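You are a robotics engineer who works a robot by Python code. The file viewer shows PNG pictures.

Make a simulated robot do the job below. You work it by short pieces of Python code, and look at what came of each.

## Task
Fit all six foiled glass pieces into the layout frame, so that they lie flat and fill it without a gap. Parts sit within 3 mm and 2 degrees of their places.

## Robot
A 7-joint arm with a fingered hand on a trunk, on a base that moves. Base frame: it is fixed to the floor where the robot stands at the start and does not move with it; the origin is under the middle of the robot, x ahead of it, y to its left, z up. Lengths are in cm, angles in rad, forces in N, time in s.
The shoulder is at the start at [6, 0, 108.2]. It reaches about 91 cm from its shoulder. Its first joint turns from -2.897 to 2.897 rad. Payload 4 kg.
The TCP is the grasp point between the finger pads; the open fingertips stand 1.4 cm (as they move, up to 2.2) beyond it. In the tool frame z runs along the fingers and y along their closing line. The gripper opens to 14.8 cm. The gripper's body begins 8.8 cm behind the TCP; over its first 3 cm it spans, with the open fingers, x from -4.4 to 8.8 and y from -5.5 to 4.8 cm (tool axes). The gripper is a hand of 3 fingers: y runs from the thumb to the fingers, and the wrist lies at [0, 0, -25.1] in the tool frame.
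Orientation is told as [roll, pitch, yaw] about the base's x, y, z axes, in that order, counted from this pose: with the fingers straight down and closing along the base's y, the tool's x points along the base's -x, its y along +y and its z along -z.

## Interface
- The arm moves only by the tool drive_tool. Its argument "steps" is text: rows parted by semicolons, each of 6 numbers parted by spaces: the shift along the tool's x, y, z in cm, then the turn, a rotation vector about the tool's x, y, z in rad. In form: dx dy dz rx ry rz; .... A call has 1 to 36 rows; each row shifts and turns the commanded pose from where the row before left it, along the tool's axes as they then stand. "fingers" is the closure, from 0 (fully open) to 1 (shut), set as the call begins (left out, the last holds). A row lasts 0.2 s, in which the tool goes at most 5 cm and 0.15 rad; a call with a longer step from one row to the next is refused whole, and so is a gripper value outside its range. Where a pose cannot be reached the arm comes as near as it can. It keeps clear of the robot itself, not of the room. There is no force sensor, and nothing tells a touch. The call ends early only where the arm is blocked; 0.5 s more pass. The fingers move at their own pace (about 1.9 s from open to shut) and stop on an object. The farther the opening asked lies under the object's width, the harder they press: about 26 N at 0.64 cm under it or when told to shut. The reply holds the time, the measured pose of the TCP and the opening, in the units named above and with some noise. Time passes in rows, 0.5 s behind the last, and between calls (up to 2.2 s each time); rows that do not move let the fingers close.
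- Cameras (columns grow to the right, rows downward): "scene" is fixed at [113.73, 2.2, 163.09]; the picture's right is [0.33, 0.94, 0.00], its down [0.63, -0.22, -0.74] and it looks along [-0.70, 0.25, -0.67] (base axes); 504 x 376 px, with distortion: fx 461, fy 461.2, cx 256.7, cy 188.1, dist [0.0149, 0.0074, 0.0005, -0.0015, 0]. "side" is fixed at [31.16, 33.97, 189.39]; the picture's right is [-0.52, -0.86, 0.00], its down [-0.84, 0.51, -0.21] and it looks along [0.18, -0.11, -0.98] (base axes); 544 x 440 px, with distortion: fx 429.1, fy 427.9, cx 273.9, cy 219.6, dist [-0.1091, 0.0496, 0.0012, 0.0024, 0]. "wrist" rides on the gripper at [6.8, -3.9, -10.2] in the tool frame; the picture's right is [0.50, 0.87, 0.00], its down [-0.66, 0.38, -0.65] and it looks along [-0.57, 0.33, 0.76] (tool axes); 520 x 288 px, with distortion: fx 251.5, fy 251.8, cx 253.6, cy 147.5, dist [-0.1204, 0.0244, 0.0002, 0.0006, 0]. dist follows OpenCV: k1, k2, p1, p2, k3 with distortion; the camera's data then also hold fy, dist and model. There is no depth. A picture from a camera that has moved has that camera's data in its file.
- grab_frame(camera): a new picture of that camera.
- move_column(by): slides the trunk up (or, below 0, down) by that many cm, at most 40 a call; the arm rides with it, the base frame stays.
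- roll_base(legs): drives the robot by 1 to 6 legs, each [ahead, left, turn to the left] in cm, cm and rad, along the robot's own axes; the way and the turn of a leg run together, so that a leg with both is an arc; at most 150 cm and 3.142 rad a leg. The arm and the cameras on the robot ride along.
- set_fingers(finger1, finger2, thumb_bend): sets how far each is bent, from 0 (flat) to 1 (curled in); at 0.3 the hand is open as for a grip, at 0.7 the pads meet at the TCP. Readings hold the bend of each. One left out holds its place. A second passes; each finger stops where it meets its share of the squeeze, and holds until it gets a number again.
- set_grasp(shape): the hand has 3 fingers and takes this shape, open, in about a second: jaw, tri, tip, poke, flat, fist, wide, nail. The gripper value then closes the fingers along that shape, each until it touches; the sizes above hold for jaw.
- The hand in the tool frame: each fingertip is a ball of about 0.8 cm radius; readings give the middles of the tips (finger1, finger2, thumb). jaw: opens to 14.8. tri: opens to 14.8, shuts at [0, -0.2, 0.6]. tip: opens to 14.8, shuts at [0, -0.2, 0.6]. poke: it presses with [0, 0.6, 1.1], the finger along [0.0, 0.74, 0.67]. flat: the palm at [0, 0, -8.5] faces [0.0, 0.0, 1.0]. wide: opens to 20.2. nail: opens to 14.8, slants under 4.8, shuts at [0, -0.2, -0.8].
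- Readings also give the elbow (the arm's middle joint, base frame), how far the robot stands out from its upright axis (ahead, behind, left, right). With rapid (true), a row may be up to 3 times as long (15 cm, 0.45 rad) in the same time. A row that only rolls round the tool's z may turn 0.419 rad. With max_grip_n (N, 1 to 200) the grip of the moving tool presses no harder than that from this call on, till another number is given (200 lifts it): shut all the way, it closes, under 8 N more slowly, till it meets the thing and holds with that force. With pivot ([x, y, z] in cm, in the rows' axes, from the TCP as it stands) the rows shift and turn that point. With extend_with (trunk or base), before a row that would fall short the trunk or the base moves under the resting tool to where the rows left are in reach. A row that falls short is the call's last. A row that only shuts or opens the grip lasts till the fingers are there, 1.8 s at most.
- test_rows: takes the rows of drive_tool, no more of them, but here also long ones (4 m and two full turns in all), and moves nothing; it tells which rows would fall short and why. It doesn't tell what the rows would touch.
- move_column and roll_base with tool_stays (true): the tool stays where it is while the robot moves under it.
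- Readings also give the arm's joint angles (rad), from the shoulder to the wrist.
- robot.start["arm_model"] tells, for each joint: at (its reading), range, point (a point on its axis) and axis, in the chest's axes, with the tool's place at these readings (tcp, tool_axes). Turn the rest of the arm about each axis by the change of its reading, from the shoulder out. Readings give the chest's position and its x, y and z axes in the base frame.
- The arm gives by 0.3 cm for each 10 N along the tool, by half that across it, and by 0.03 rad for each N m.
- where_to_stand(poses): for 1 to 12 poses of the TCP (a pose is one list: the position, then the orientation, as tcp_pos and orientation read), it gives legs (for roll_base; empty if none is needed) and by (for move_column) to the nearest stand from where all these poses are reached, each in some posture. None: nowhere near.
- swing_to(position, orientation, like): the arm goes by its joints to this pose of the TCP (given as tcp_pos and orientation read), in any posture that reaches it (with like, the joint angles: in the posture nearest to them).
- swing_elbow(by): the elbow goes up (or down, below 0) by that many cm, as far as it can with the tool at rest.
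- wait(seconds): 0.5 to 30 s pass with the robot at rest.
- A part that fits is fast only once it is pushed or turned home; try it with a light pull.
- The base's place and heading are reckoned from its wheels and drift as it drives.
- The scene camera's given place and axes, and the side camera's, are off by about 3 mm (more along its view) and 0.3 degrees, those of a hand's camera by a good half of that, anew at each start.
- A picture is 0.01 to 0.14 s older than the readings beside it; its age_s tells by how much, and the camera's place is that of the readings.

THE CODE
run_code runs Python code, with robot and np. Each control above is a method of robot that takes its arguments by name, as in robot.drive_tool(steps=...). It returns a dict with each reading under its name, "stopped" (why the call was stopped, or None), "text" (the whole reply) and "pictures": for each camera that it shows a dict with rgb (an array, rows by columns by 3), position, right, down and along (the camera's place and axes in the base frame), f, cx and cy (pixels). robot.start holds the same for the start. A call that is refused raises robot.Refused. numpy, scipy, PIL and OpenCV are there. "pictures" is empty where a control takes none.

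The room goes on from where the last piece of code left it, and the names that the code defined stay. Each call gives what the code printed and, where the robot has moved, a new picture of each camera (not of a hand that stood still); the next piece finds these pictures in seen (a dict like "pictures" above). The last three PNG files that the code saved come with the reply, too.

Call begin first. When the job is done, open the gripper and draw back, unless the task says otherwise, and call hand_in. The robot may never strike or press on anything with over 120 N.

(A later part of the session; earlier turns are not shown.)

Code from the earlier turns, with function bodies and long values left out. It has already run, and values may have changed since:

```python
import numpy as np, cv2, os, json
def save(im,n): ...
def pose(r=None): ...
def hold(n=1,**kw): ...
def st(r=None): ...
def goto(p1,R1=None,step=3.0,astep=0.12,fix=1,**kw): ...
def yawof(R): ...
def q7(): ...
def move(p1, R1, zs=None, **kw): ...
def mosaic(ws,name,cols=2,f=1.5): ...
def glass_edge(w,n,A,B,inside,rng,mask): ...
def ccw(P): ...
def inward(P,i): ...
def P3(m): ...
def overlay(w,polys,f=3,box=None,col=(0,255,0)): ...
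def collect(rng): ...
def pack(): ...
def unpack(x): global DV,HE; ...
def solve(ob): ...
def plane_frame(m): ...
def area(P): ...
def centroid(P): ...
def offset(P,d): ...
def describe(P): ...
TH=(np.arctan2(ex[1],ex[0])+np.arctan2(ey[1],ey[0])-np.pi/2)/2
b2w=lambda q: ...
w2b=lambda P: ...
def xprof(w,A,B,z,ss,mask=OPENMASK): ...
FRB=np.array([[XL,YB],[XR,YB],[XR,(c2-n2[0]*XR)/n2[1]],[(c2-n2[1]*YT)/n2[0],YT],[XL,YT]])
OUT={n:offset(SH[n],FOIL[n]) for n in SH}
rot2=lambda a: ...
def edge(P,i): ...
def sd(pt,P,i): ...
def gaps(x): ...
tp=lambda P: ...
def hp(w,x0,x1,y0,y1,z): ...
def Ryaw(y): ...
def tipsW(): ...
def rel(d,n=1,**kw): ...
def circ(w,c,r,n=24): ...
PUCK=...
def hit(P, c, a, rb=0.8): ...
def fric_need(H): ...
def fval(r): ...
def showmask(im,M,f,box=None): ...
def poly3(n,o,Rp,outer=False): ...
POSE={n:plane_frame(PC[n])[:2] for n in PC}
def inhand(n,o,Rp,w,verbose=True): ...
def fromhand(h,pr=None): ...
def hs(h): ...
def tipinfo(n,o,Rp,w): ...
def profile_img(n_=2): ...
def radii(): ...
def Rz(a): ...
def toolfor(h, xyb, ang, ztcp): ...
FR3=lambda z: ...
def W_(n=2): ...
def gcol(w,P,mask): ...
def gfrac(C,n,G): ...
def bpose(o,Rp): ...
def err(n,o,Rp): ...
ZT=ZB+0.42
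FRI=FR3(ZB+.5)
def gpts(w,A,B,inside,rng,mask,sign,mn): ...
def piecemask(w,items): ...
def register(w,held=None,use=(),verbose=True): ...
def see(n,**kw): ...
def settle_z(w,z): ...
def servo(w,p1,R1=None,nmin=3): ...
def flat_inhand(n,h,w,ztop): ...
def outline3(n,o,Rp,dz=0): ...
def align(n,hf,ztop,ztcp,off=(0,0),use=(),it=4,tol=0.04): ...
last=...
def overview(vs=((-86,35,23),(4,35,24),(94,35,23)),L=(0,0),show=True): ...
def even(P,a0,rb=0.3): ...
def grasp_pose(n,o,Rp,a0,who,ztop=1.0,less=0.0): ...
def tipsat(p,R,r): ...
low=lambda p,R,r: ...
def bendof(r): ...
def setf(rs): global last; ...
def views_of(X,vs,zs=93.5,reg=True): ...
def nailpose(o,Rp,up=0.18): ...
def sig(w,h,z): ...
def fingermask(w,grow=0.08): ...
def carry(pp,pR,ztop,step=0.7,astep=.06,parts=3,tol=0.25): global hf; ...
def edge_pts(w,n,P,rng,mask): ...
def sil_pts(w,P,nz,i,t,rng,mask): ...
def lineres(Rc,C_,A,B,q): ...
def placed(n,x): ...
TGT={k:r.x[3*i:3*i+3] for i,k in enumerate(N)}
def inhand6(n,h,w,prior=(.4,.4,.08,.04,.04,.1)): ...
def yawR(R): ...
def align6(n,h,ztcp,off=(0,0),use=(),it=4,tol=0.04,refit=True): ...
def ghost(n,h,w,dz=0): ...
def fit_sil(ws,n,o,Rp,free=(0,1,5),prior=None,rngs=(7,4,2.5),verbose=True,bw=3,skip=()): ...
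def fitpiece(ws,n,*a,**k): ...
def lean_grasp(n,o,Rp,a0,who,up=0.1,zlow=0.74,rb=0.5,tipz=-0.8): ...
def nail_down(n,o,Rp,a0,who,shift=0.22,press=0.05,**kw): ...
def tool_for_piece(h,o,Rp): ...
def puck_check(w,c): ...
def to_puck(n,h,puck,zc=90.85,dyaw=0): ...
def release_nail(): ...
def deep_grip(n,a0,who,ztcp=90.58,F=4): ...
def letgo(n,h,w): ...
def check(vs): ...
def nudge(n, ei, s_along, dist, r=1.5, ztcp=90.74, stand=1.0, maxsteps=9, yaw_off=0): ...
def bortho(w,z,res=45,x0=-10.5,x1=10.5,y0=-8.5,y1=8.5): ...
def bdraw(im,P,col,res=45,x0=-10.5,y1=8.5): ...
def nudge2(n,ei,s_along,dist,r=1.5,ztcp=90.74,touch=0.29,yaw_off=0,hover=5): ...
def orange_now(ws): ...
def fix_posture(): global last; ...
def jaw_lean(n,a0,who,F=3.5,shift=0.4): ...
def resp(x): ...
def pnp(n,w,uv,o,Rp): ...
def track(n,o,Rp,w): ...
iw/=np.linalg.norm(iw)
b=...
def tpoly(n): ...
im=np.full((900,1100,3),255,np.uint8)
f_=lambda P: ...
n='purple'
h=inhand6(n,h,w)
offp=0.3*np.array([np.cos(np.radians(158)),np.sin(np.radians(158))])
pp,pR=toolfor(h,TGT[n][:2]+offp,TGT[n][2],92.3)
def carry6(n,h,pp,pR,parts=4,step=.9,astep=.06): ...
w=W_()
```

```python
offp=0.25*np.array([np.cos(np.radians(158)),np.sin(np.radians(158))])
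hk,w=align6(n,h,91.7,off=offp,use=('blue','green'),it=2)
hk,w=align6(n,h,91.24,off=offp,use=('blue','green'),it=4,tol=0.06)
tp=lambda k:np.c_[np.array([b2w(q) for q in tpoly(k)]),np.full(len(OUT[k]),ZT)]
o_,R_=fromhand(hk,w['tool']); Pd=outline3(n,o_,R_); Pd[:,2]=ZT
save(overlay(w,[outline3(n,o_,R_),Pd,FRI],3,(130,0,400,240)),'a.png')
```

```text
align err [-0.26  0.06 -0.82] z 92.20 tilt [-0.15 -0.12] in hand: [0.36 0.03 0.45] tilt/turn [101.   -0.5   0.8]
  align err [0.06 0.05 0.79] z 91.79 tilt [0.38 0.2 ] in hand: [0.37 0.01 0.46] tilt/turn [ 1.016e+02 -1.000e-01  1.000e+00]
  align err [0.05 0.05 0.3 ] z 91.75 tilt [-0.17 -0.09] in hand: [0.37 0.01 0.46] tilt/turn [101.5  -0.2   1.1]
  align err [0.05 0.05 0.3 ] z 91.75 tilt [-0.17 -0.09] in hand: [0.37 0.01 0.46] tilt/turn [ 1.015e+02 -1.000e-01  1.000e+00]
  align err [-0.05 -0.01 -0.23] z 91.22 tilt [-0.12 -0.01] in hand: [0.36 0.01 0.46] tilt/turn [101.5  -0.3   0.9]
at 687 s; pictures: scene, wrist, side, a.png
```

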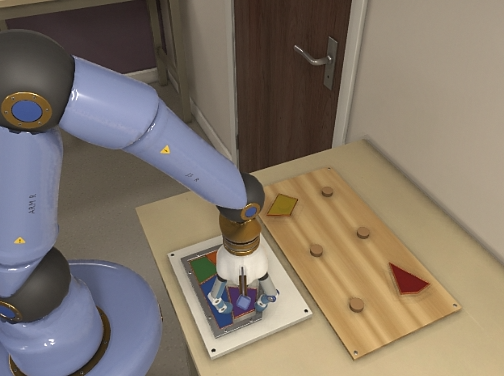

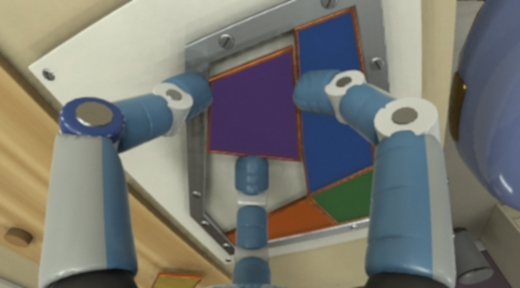

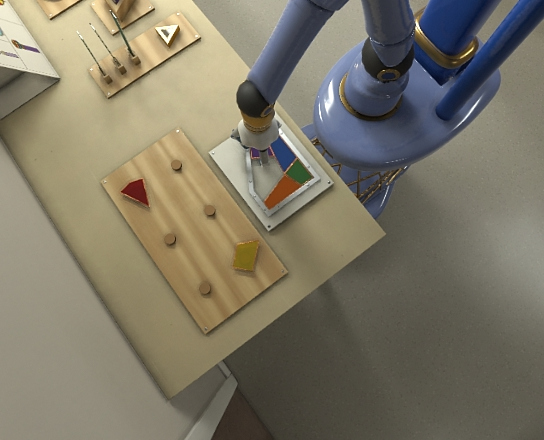

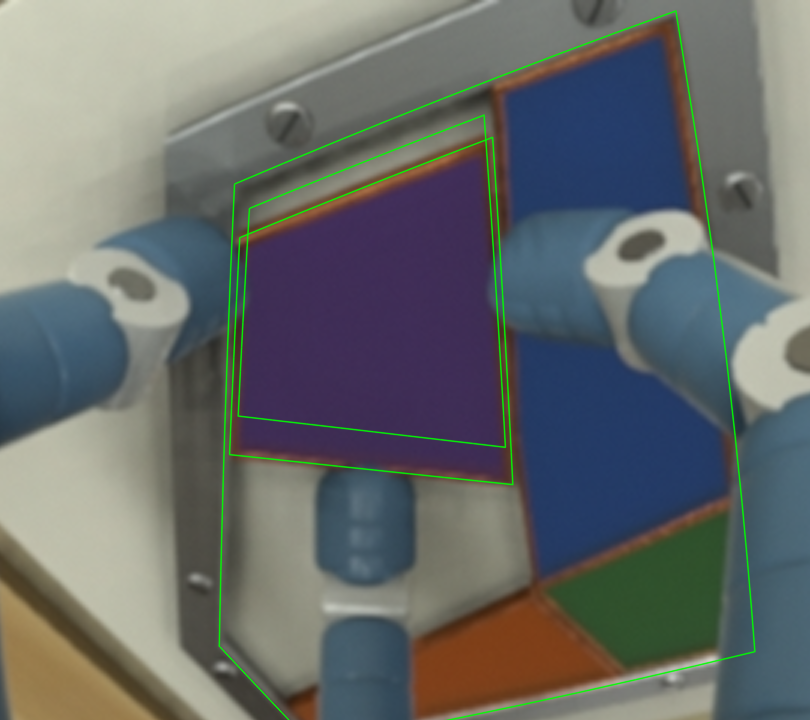

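```python
letgo(n,hk,w); ws=check(((150,30,22),(94,35,23),(-86,35,23)))
```

```text
reg [ 0.01 -0.05 -0.1 ] [0.0007 0.001  0.0002] [('wb0', 48), ('wb1', 13), ('wb2', 66), ('wb3', 59)] +10 frame
reg [-0.02 -0.07 -0.04] [ 0.0014  0.0005 -0.0001] [('wb0', 80), ('wb1', 59), ('wb2', 69), ('wb3', 58)] +9 frame
reg [ 0.04  0.06 -0.01] [0.0008 0.0004 0.    ] [('wb0', 69), ('wb1', 59), ('wb2', 80), ('wb3', 60)] +10 frame
blue err [ 0.06 -0.09 -0.16] flat fit [ 0.06 -0.09 -0.12] corner heights [0.44 0.39 0.44 0.47 0.45]
green err [ 0.11 -0.   -0.75] flat fit [ 0.11 -0.   -0.54] corner heights [0.42 0.36 0.4  0.47]
orange err [-0.19  0.05 -0.88] flat fit [-0.13 -0.01 -1.01] corner heights [0.39 0.22 0.21 0.56]
purple err [-0.21  0.03 -1.07] flat fit [-0.21  0.03 -1.09] corner heights [0.39 0.4  0.42 0.43]
at 702 s; pictures: scene, wrist, side, b.png, a.png
```

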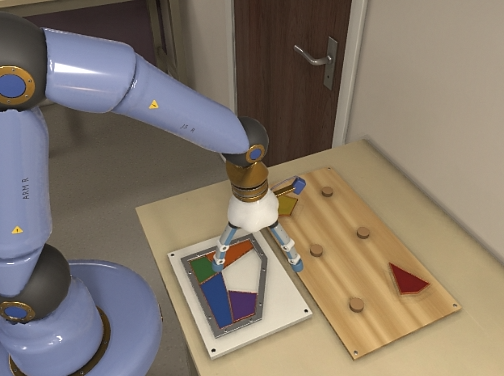

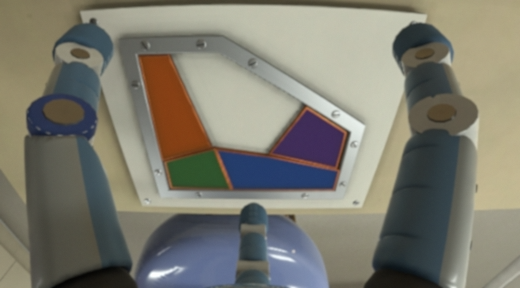

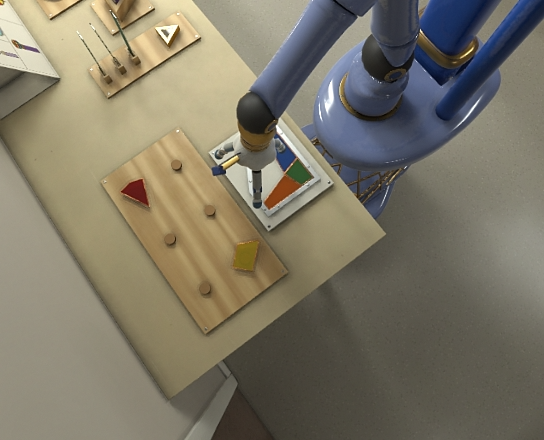

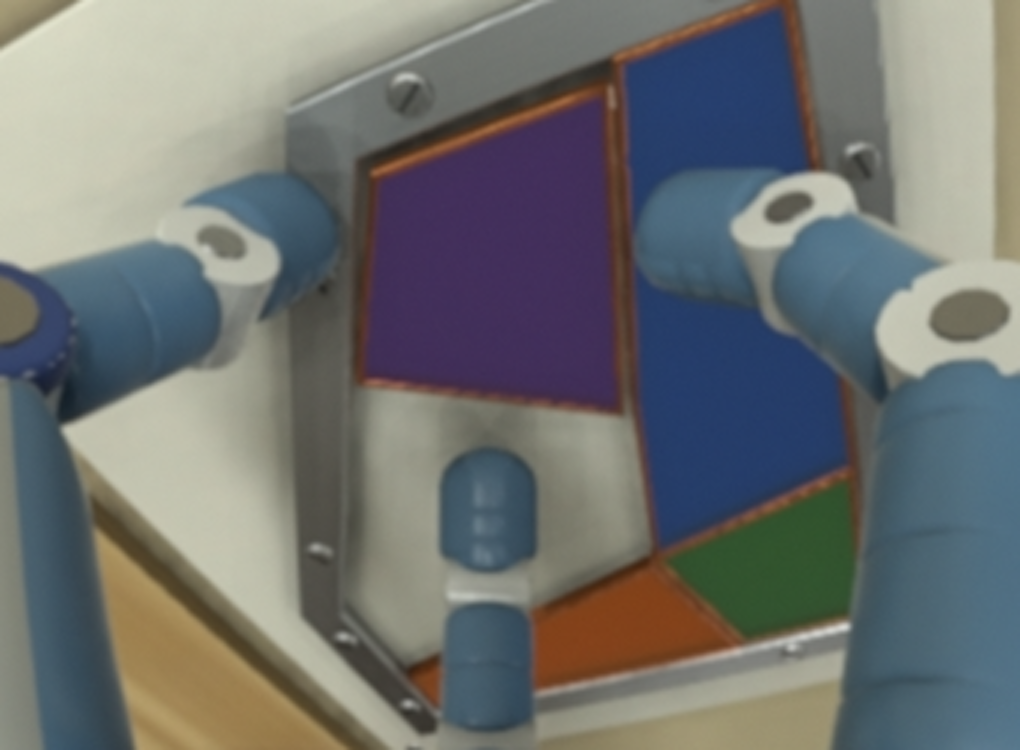

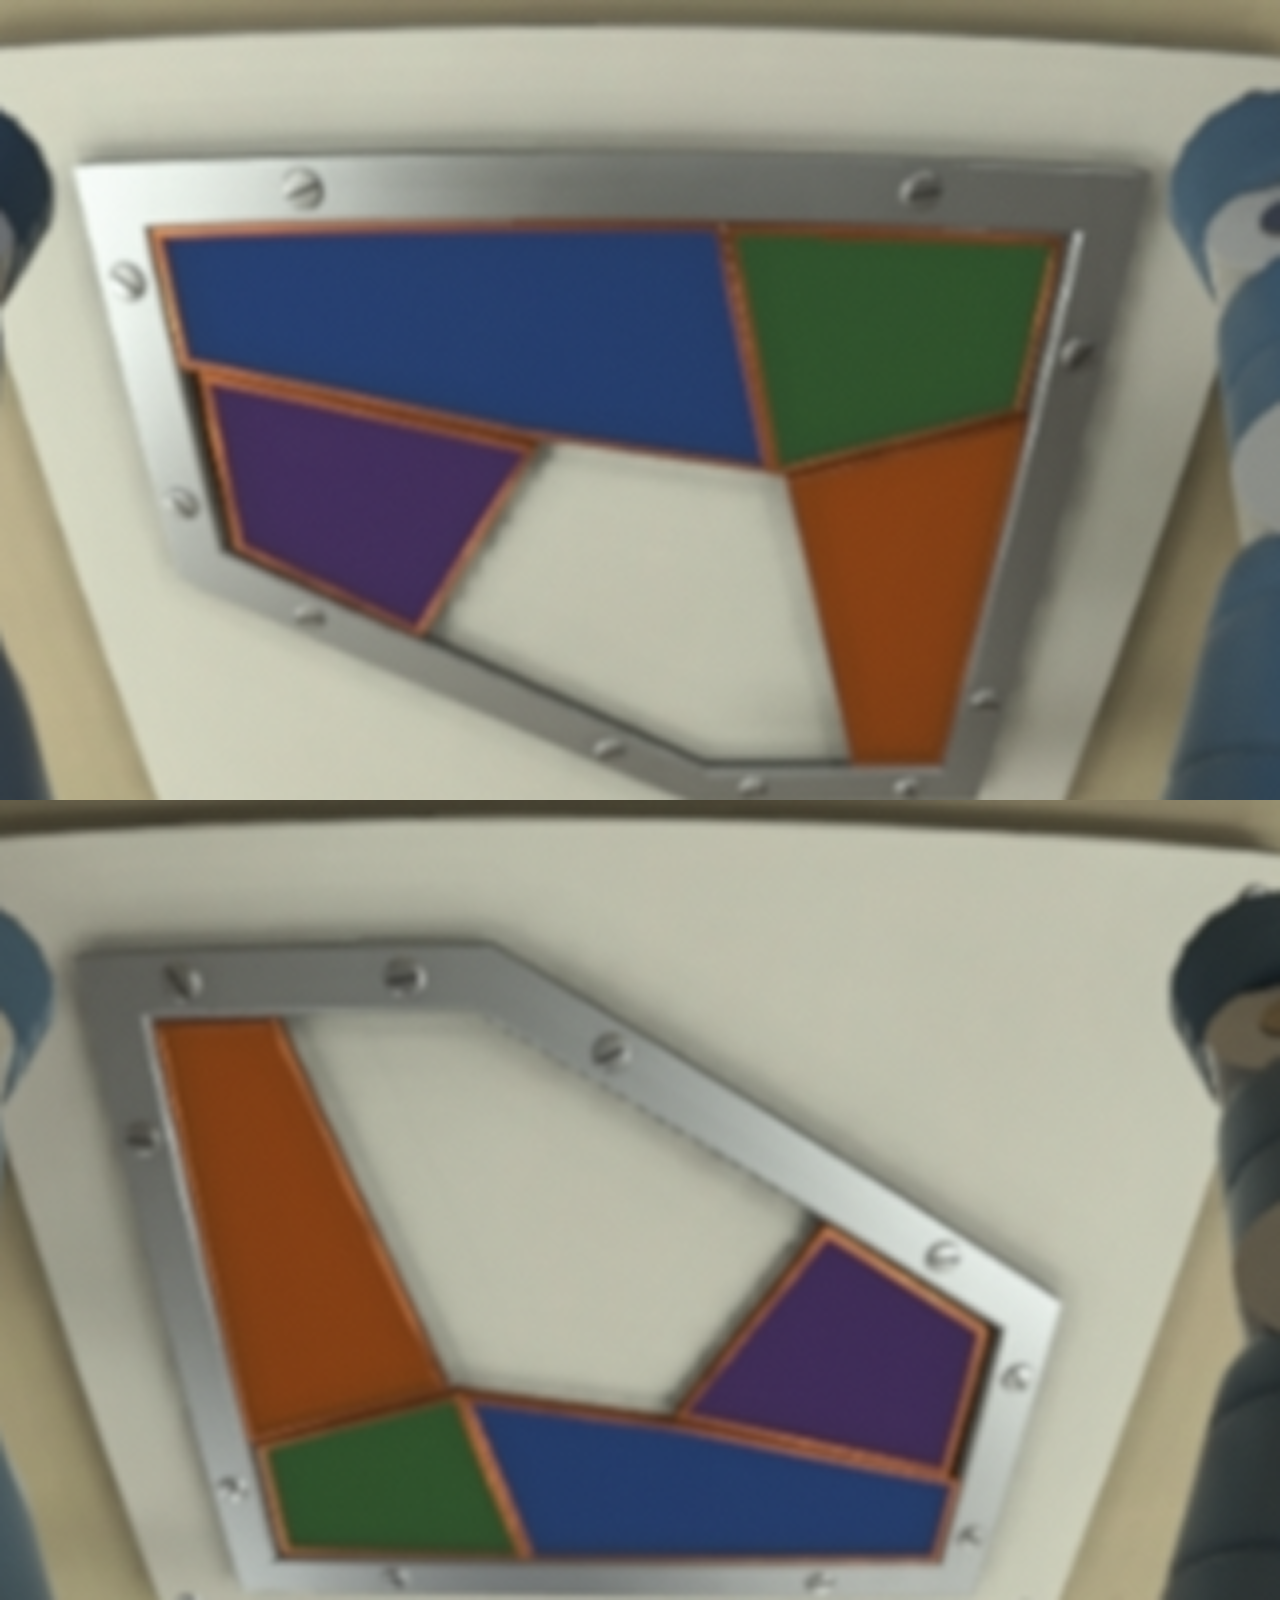

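```python
n='purple'; nudge2(n,2,0.3,0.28); hold(1,fingers=0); rel([0,0,4],3); ws=check(((-86,35,23),(94,35,23),(150,30,22)))
```

```text
tips (board): [[1.0, 2.9], [2.3, 0.6], [-0.3, 0.7]]
  finger to edge 0.82 z 90.70
  finger to edge 0.68 z 90.73
  finger to edge 0.52 z 90.68
  finger to edge 0.32 z 90.69
  finger to edge 0.14 z 90.78
  finger to edge 0.11 z 90.78
  finger to edge 0.00 z 90.78
reg [-0.04 -0.11 -0.01] [ 0.0001 -0.0004 -0.0009] [('wb0', 70), ('wb1', 58), ('wb2', 80), ('wb3', 60)] +10 frame
reg [ 0.02  0.01 -0.03] [ 0.0005 -0.0006  0.001 ] [('wb0', 80), ('wb1', 59), ('wb2', 69), ('wb3', 59)] +9 frame
reg [-0.04 -0.02  0.09] [-0.0005  0.0007  0.0005] [('wb0', 48), ('wb1', 14), ('wb2', 66), ('wb3', 59)] +9 frame
blue err [ 0.06 -0.08 -0.09] flat fit [ 0.07 -0.08 -0.  ] corner heights [0.44 0.38 0.44 0.48 0.46]
green err [ 0.12 -0.   -0.66] flat fit [ 0.11 -0.   -0.6 ] corner heights [0.42 0.39 0.41 0.46]
orange err [-0.18 -0.12 -1.87] flat fit [-0.13 -0.08 -0.95] corner heights [0.53 0.48 0.11 0.26]
purple err [ 0.09 -0.12 -0.22] flat fit [ 0.09 -0.12 -0.21] corner heights [0.38 0.39 0.42 0.43]
at 730 s; pictures: scene, wrist, side, a.png
```

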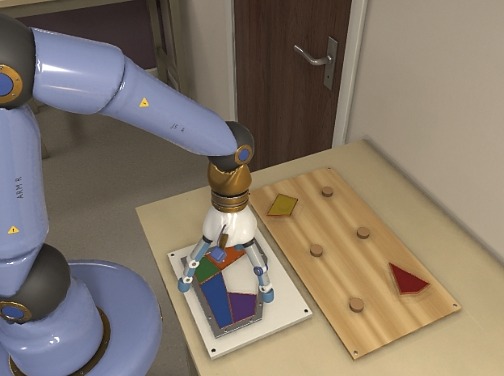

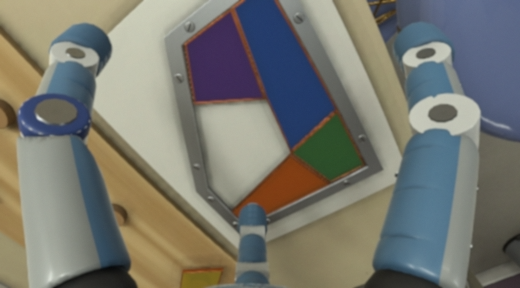

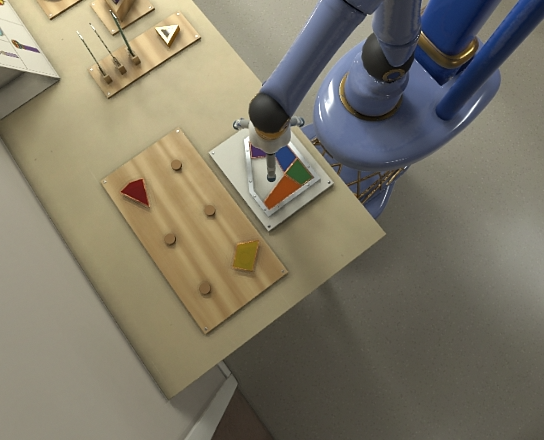

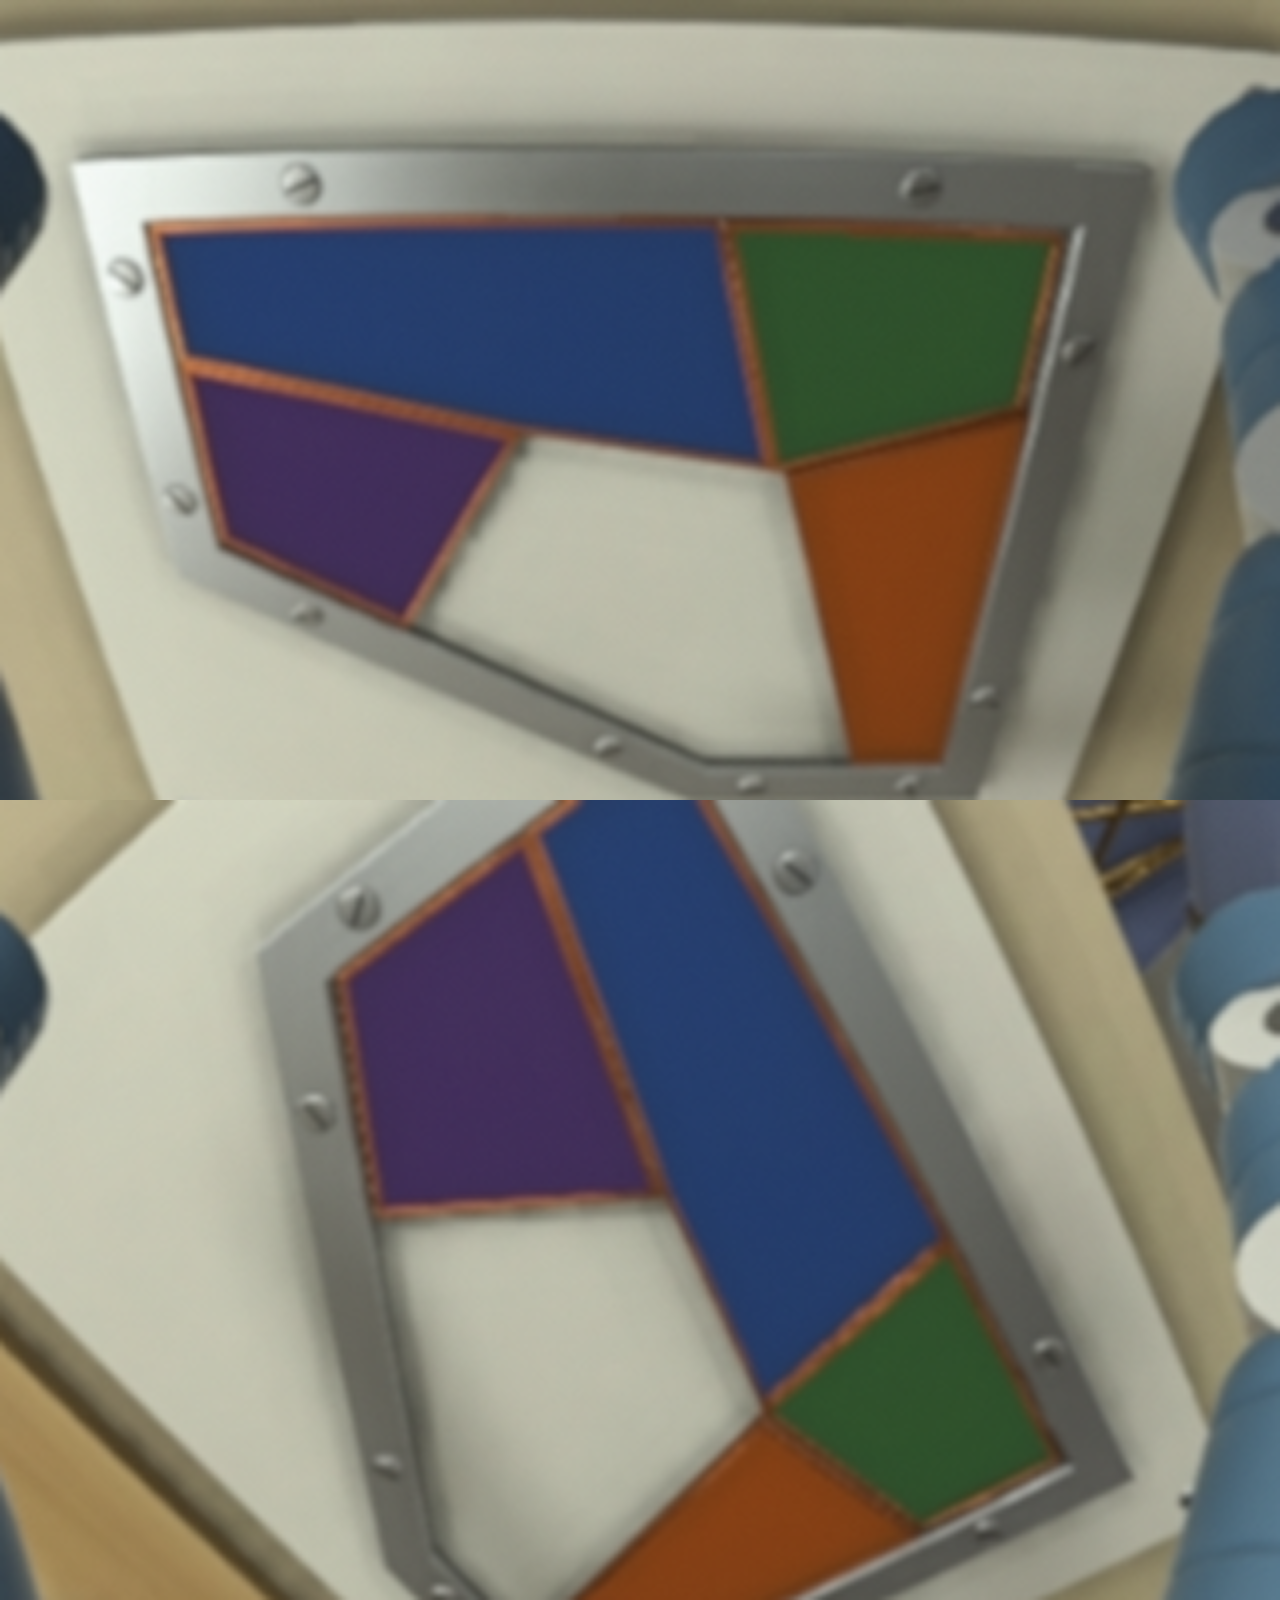

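```python
n='yellow'; p,R=pose(); print(p)
hold(1,fingers=0); print(move(np.array([50,31,99.]),Ryaw(np.radians(104))))
h=deep_grip(n,128,'finger2',ztcp=90.55)
```

```text
[66.71 14.35 96.62]
True
r0 3.43 [-0.2  0.5] [(2, 2.2, 0), (3, 3.0, 28), (1, 1.0, -31)]
yellow fit [-0.18  -0.176  0.003  0.336] chi2 23.6 pts [[(0, 65), (1, 54), (2, 46), (3, 79)]]
yellow fit [ 0.195  0.072 -0.003  0.218] chi2 19.8 pts [[(0, 51), (1, 55), (2, 42), (3, 80)]]
yellow fit [ 0.026 -0.005 -0.007 -0.34 ] chi2 38.3 pts [[(0, 44), (1, 56), (2, 28), (3, 80)]]
e3 out 1.27 up -0.34 | e2 out 1.26 up -0.49 | e1 out 1.30 up -0.53 90.36743903087446 90.39
yellow fit [ 0.074 -0.159 -0.008 -0.29 ] chi2 35.1 pts [[(0, 51), (1, 39), (2, 25), (3, 57)]]
[3.57 3.4  3.32] e3 out 0.64 up -0.50 | e2 out 0.71 up -0.55 | e1 out 0.60 up -0.47
in hand: [ 0.63 -0.1   0.13] tilt/turn [81.1 -0.2 -0. ] | 6dof in hand: [ 0.62 -0.1   0.13] tilt/turn [81.5 -1.2 -0.5]
[3.57 3.4  3.32] in hand: [ 0.61 -0.08  0.18] tilt/turn [81.2 -1.1  0.4]
[3.64 3.37 3.32] in hand: [ 0.59 -0.09  0.19] tilt/turn [80.1 -0.5 -0.5]
t 745.4 pos [48.08, 33.38, 92.02] ori [0.002, -0.001, 1.818] w 5.32 bend [0.55, 0.56, 0.56] tips [[3.14, 1.84, 0.5], [-2.94, 1.65, 0.58], [0.02, -3.32, 0.59]] stop None
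at 745 s; pictures: scene, wrist, side, a.png
```

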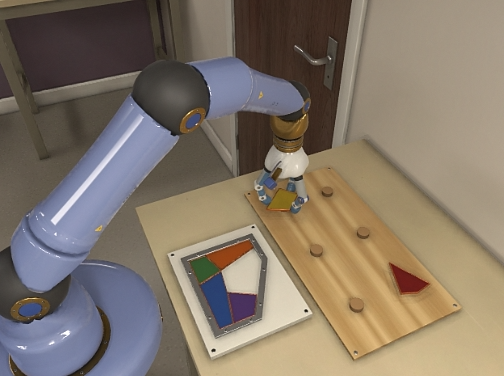

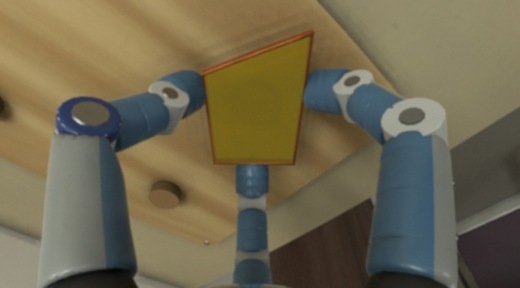

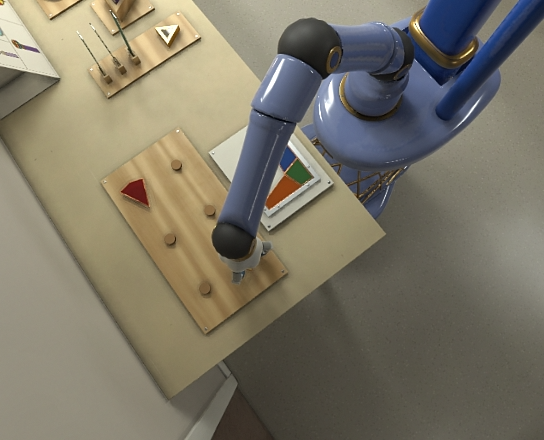

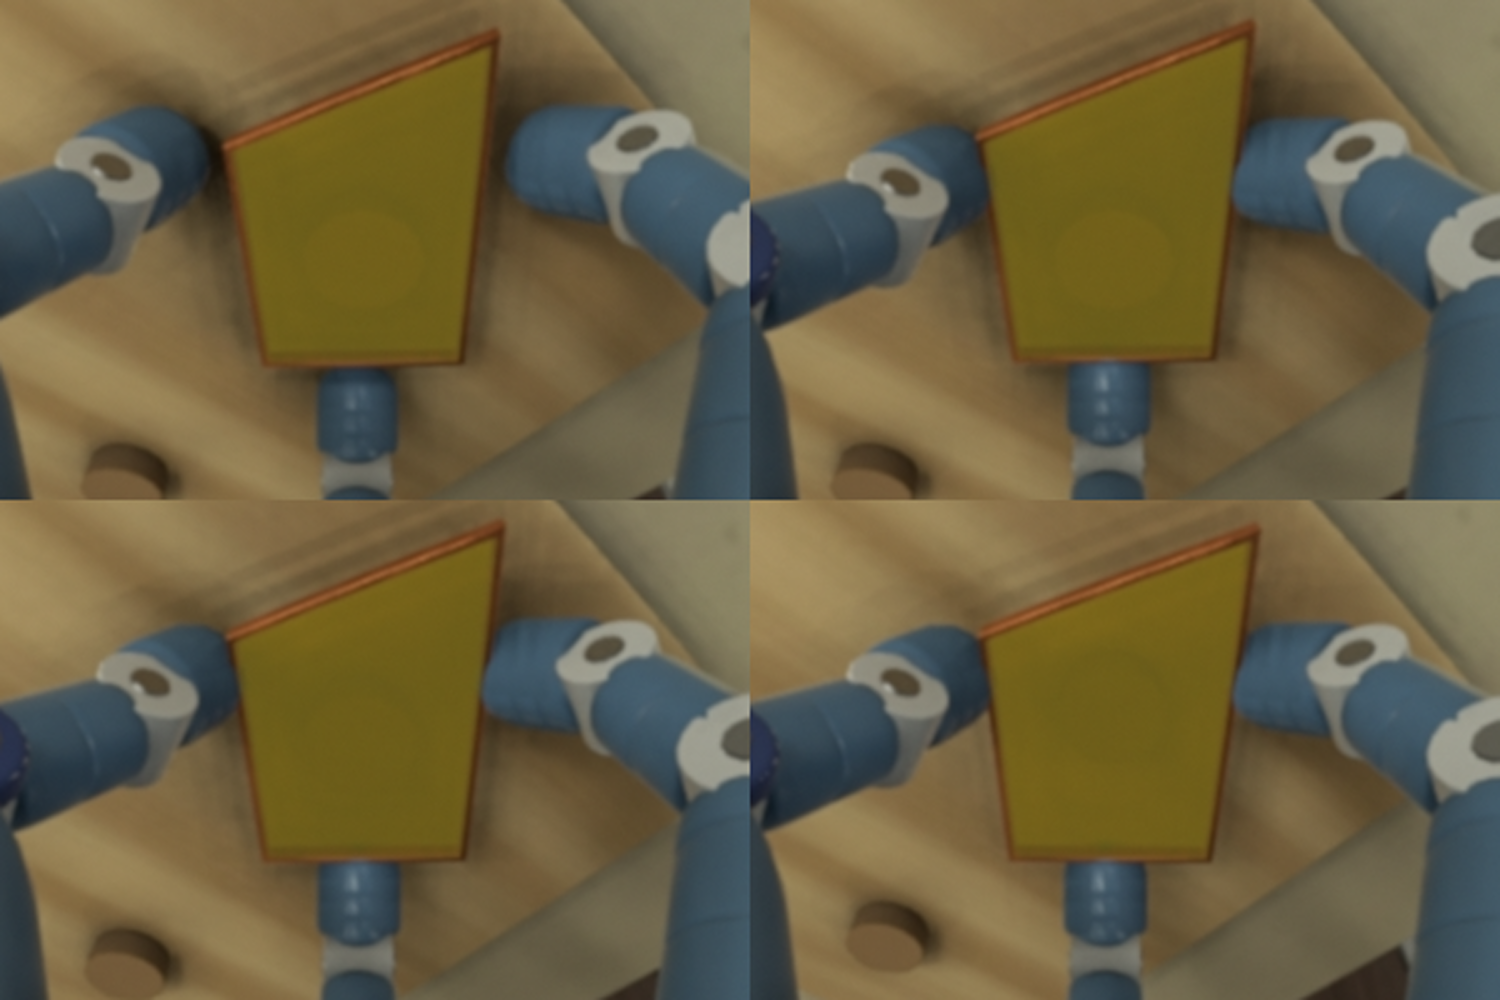

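```python
w=W_(); h=inhand6(n,h,w); o_,R_=fromhand(h,w['tool']); p,R=w['tool']
servo(w,np.r_[p[:2]+(np.array(PUCK[n])-o_[:2])*.5,90.9],R,4); w=W_(); p,R=w['tool']
servo(w,np.r_[p[:2],90.45],R,4); w=W_(); print(w['tool'][0],hs(inhand6(n,h,w)))
o_,R_=fromhand(h,w['tool']); hold(5,fingers=fval(3.43+.6),max_grip_n=10); w=W_()
o,Rp=fitpiece([w],n,np.r_[o_[:2],90.25],Rz(yawR(R_))); s_=fit_sil([w],n,o,Rp); print(o,s_[0],np.degrees([yawR(Rp),yawR(s_[1])]))
c,H=even(OUT[n],np.radians(128),0.6)
tg=lambda o,Rp,z:(np.r_[(o+Rp@np.r_[c,0])[:2],z],Ryaw(np.radians(128-30)+yawR(Rp)))
for k in range(4):
    gp,gR=tg(o,Rp,90.70); p,R=w['tool']; d=gp-p; print(d.round(2),tipinfo(n,o,Rp,w),last['tcp_pos'])
    if abs(d[2])<.07 and np.abs(d[:2]).max()<.15: break
    servo(w,p+d*[.5,.5,.6],R,3); w=W_(); o,Rp=fitpiece([w],n,o,Rp,verbose=False)
save(overlay(w,[outline3(n,o,Rp)],4,(130,10,400,220)),'a.png')
```

```text
[47.93506204 33.63362308 90.63600398] in hand: [ 0.61 -0.1   0.19] tilt/turn [81.  -0.8 -0.6]
yellow fit [ 0.084 -0.094  0.013  0.136] chi2 32.1 pts [[(0, 32), (1, 57), (2, 36), (3, 69)]]
yellow sil fit [-0.06   0.048 -0.004  1.381] chi2 23.4 [(0, 76), (1, 49), (2, 31), (3, 62)]
[48.24963559 32.99781756 90.25      ] [48.18978968 33.04567199 90.25      ] [5.09224939 4.85954543]
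[ 0.11 -0.2   0.05] e3 out 1.03 up -0.18 | e2 out 1.38 up -0.15 | e1 out 1.17 up -0.23 [47.94, 33.58, 90.64]
[ 0.07 -0.15  0.05] e3 out 1.03 up -0.18 | e2 out 1.32 up -0.15 | e1 out 1.18 up -0.23 [47.94, 33.58, 90.64]
[ 0.08 -0.08  0.04] e3 out 1.10 up -0.16 | e2 out 1.27 up -0.13 | e1 out 1.10 up -0.21 [47.96, 33.56, 90.79]
at 751 s; pictures: scene, wrist, side, a.png
```

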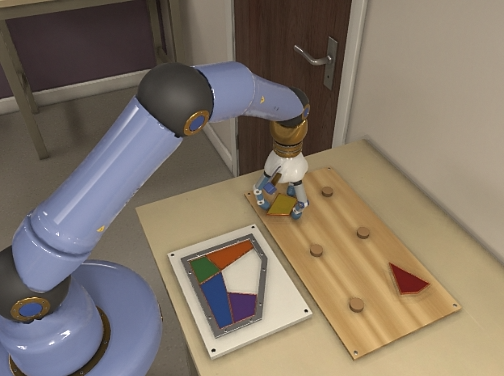

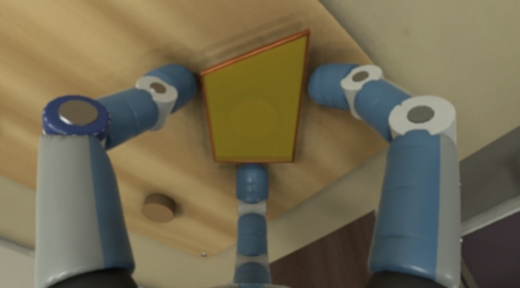

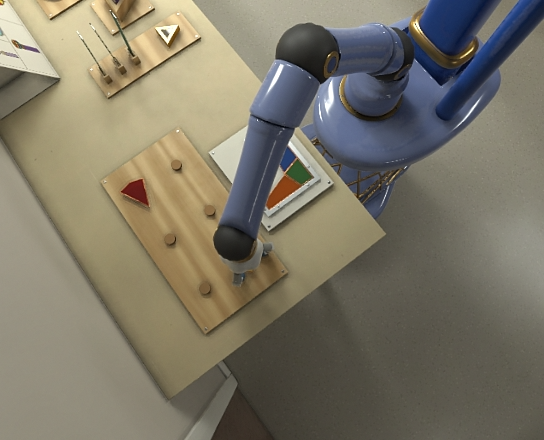

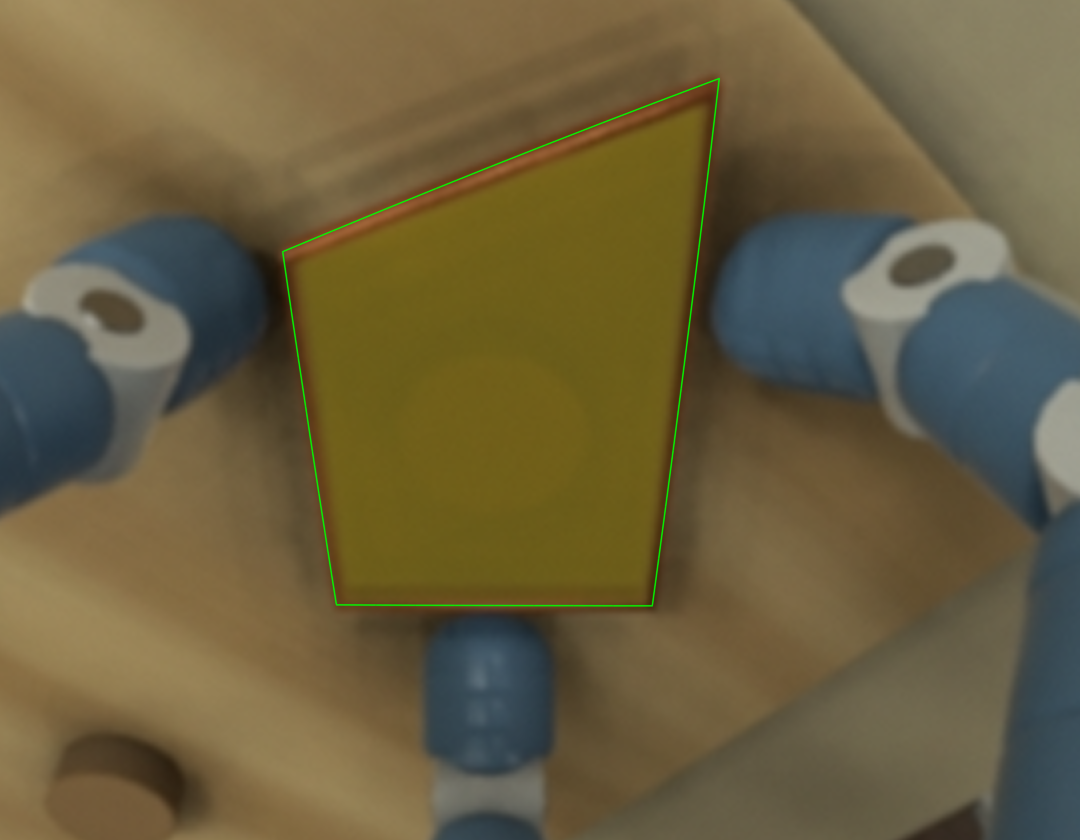

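```python
hold(10,fingers=1.0,max_grip_n=2.5); hold(4,fingers=1.0,max_grip_n=4); w=W_(); o,Rp=fitpiece([w],n,o,Rp); print(radii(),tipinfo(n,o,Rp,w)); ws=[w]
p,R=w['tool']; h=(R.T@(o-p),R.T@Rp); print(hs(h),'| 6dof',hs(inhand6(n,h,w)))
rel([0,0,.6],4); w=W_(); ws.append(w); print(radii(),hs(inhand6(n,h,w)))
rel([0,0,1.0],3); w=W_(); ws.append(w); hi=inhand6(n,h,w); print(radii(),hs(hi)); st()
USESIL={'yellow'}; hsil=inhand6(n,h,w); hsf=flat_inhand(n,h,w,h[0][2]); USESIL=set(); print('sil',hs(hsil),hs(hsf),'inner flat',hs(flat_inhand(n,h,w,h[0][2])))
mosaic([x['rgb'][20:220,110:410] for x in ws],'a.png',2,2.5)
```

```text
yellow fit [ 0.012 -0.137 -0.002  0.2  ] chi2 22.1 pts [[(0, 65), (1, 36), (2, 27), (3, 58)]]
[3.59 3.32 3.23] e3 out 0.61 up -0.15 | e2 out 0.70 up -0.26 | e1 out 0.55 up -0.24
in hand: [ 0.69 -0.14  0.42] tilt/turn [80.7 -0.2  0.1] | 6dof in hand: [ 0.71 -0.13  0.43] tilt/turn [80.2 -0.   1.3]
[3.59 3.32 3.23] in hand: [ 0.71 -0.14  0.45] tilt/turn [80.5 -0.2  1.6]
[3.59 3.32 3.23] in hand: [ 0.62 -0.12  0.46] tilt/turn [80.7 -0.8 -0.9]
t 756.8 pos [48.01, 33.39, 92.27] ori [0.002, -0.001, 1.818] w 5.16 bend [0.55, 0.56, 0.57] tips [[3.13, 1.75, 0.58], [-2.84, 1.71, 0.69], [-0.03, -3.23, 0.65]] stop None
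sil in hand: [ 0.71 -0.13  0.32] tilt/turn [80.4 -0.8  1.3] in hand: [ 0.65 -0.12  0.42] tilt/turn [80.6 -0.   0. ] inner flat in hand: [ 0.65 -0.13  0.42] tilt/turn [80.3 -0.   0. ]
at 757 s; pictures: scene, wrist, side, a.png
```

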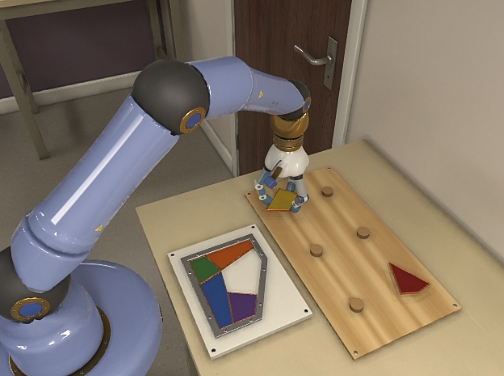

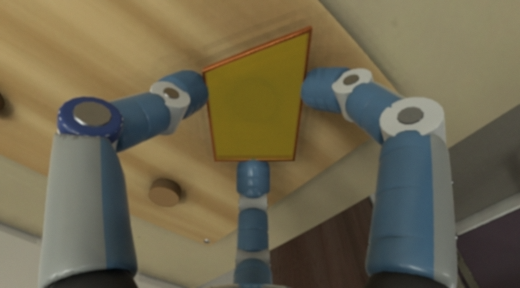

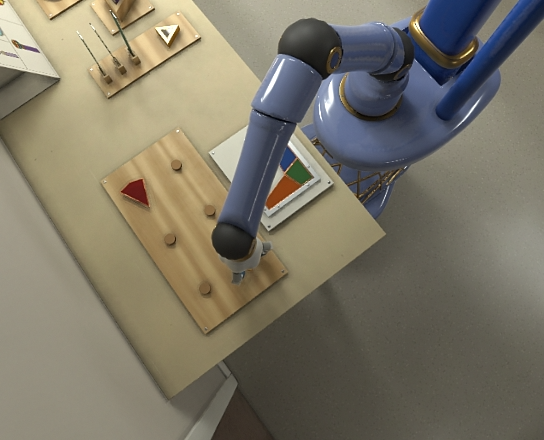

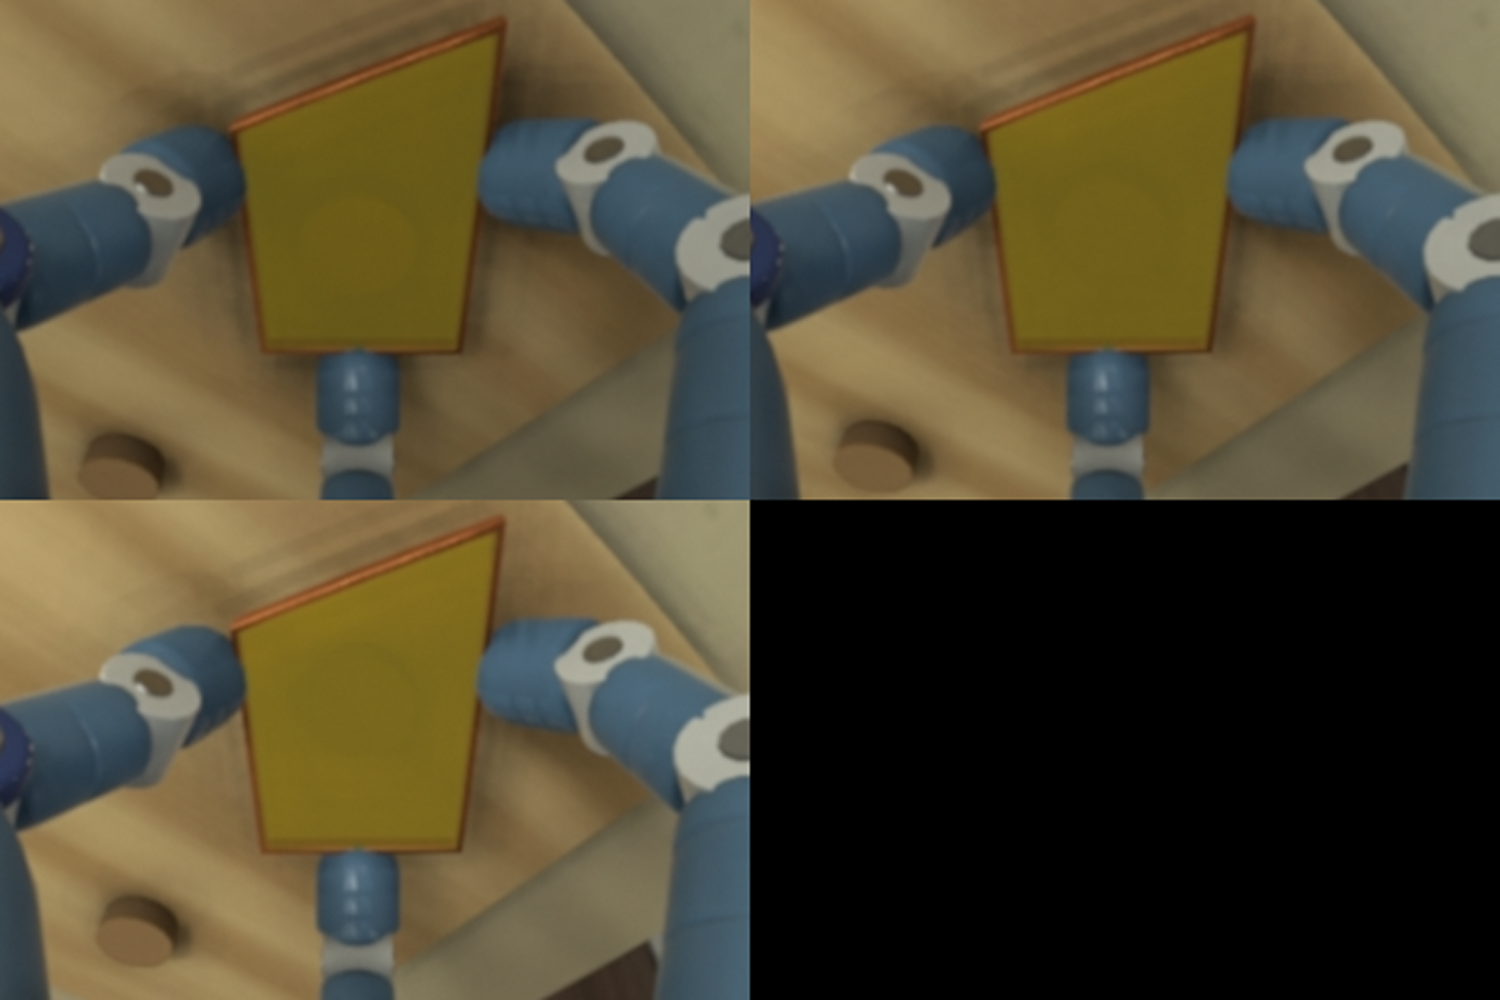

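```python
h=hsf; offy=0.12*np.array([np.cos(np.radians(160)),np.sin(np.radians(160))])+[0,-0.03]
pp,pR=toolfor(h,TGT[n][:2]+offy,TGT[n][2],92.3); print(pp,yawof(pR))
ok=carry6(n,h,pp,pR,5)
w=W_(); print(hs(flat_inhand(n,h,w,h[0][2]))); save(overlay(w,[outline3(n,*fromhand(h,w['tool']))],3,(110,0,410,240)),'a.png')
```

```text
[64.50089869 17.71055838 92.3       ] 0.5778538762791949
turn -1.2401461237208051 q7 -1.216
  carry [51.23, 30.37, 92.39] [3.59 3.32 3.23] in hand: [ 0.63 -0.11  0.46] tilt/turn [80.5 -0.8  0.5]
  carry [54.68, 27.05, 92.27] [3.59 3.52 3.23] in hand: [ 0.69 -0.15  0.46] tilt/turn [79.9 -0.8  0.5]
  carry [58.06, 24.16, 92.13] [3.59 3.52 3.23] in hand: [ 0.65 -0.16  0.42] tilt/turn [80.8 -3.2 -3.6]
  carry [61.15, 20.7, 92.28] [3.59 3.52 3.23] in hand: [ 0.65 -0.19  0.35] tilt/turn [81.1 -2.9 -4.5]
  carry [64.48, 17.68, 92.44] [3.59 3.41 3.44] in hand: [ 0.71 -0.24  0.36] tilt/turn [81.9 -3.7 -4.9]
in hand: [ 0.62 -0.15  0.42] tilt/turn [80.7 -0.  -0. ]
at 765 s; pictures: scene, wrist, side, a.png
```

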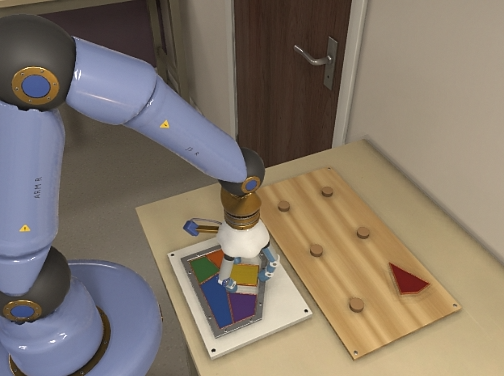

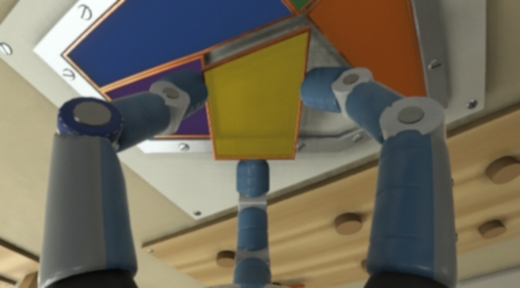

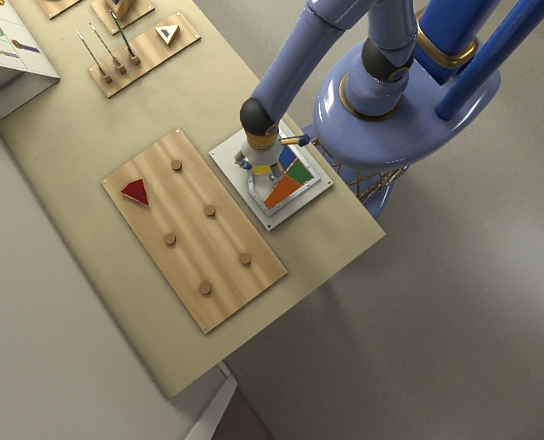

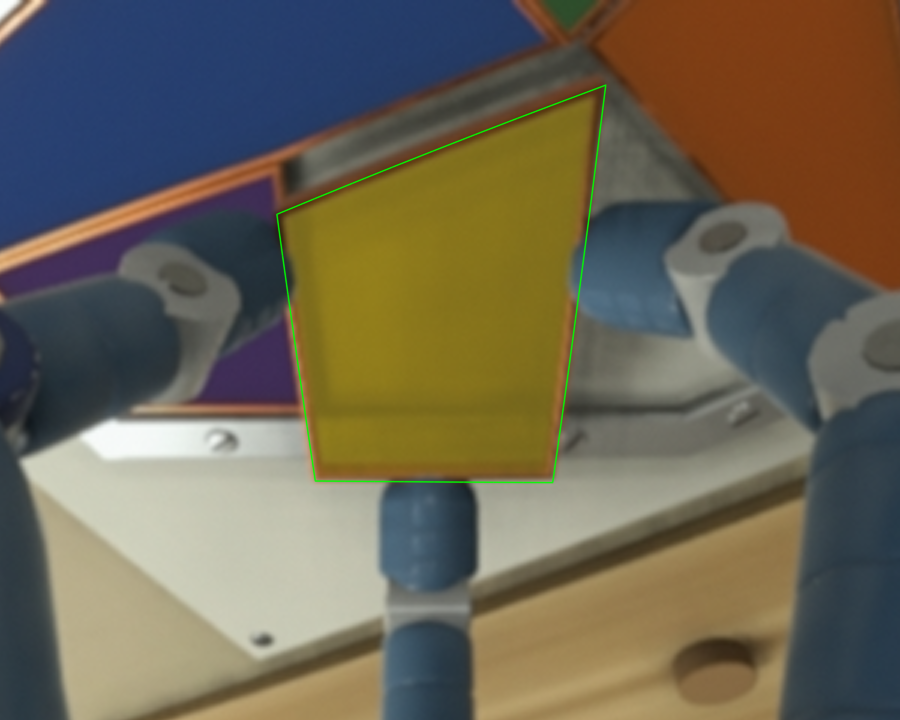

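```python
h2=flat_inhand(n,h,w,h[0][2]); h=((h[0]+h2[0])/2,h[1])
hk,w=align6(n,h,91.65,off=offy,use=('blue','purple'),it=2,refit=False)
hk,w=align6(n,h,91.24,off=offy,use=('blue','purple'),it=4,tol=0.05,refit=False)
print(hs(flat_inhand(n,h,w,h[0][2])),hs(inhand6(n,h,w)))
o_,R_=fromhand(hk,w['tool']); Pd=outline3(n,o_,R_); Pd[:,2]=ZT
save(overlay(w,[outline3(n,o_,R_),Pd,FRI],4,(130,0,400,220)),'a.png')
```

```text
align err [-0.05 -0.06 -0.01] z 92.47 tilt [0.31 0.14] in hand: [ 0.63 -0.13  0.42] tilt/turn [80.6 -0.   0. ]
  align err [-0.05 -0.08  0.  ] z 91.45 tilt [0.23 0.15] in hand: [ 0.63 -0.13  0.42] tilt/turn [80.6 -0.   0. ]
  align err [-0.05  0.03  0.04] z 91.75 tilt [0.34 0.16] in hand: [ 0.63 -0.13  0.42] tilt/turn [80.6 -0.   0. ]
  align err [-0.05  0.03  0.04] z 91.75 tilt [0.34 0.16] in hand: [ 0.63 -0.13  0.42] tilt/turn [80.6 -0.   0. ]
  align err [-0.05  0.    0.03] z 91.24 tilt [-0.18 -0.21] in hand: [ 0.63 -0.13  0.42] tilt/turn [80.6 -0.   0. ]
  align err [-0.05  0.01  0.  ] z 91.24 tilt [-0.15 -0.2 ] in hand: [ 0.63 -0.13  0.42] tilt/turn [80.6 -0.   0. ]
  align err [-0.04 -0.11 -0.43] z 91.24 tilt [-0.3   0.11] in hand: [ 0.63 -0.13  0.42] tilt/turn [80.6 -0.   0. ]
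  align err [ 0.09 -0.03 -0.  ] z 91.30 tilt [-0.29  0.1 ] in hand: [ 0.63 -0.13  0.42] tilt/turn [80.6 -0.   0. ]
in hand: [ 0.65 -0.17  0.42] tilt/turn [79.7  0.  -0. ] in hand: [ 0.66 -0.19  0.36] tilt/turn [80.7 -2.1 -1.9]
at 770 s; pictures: scene, wrist, side, a.png
```

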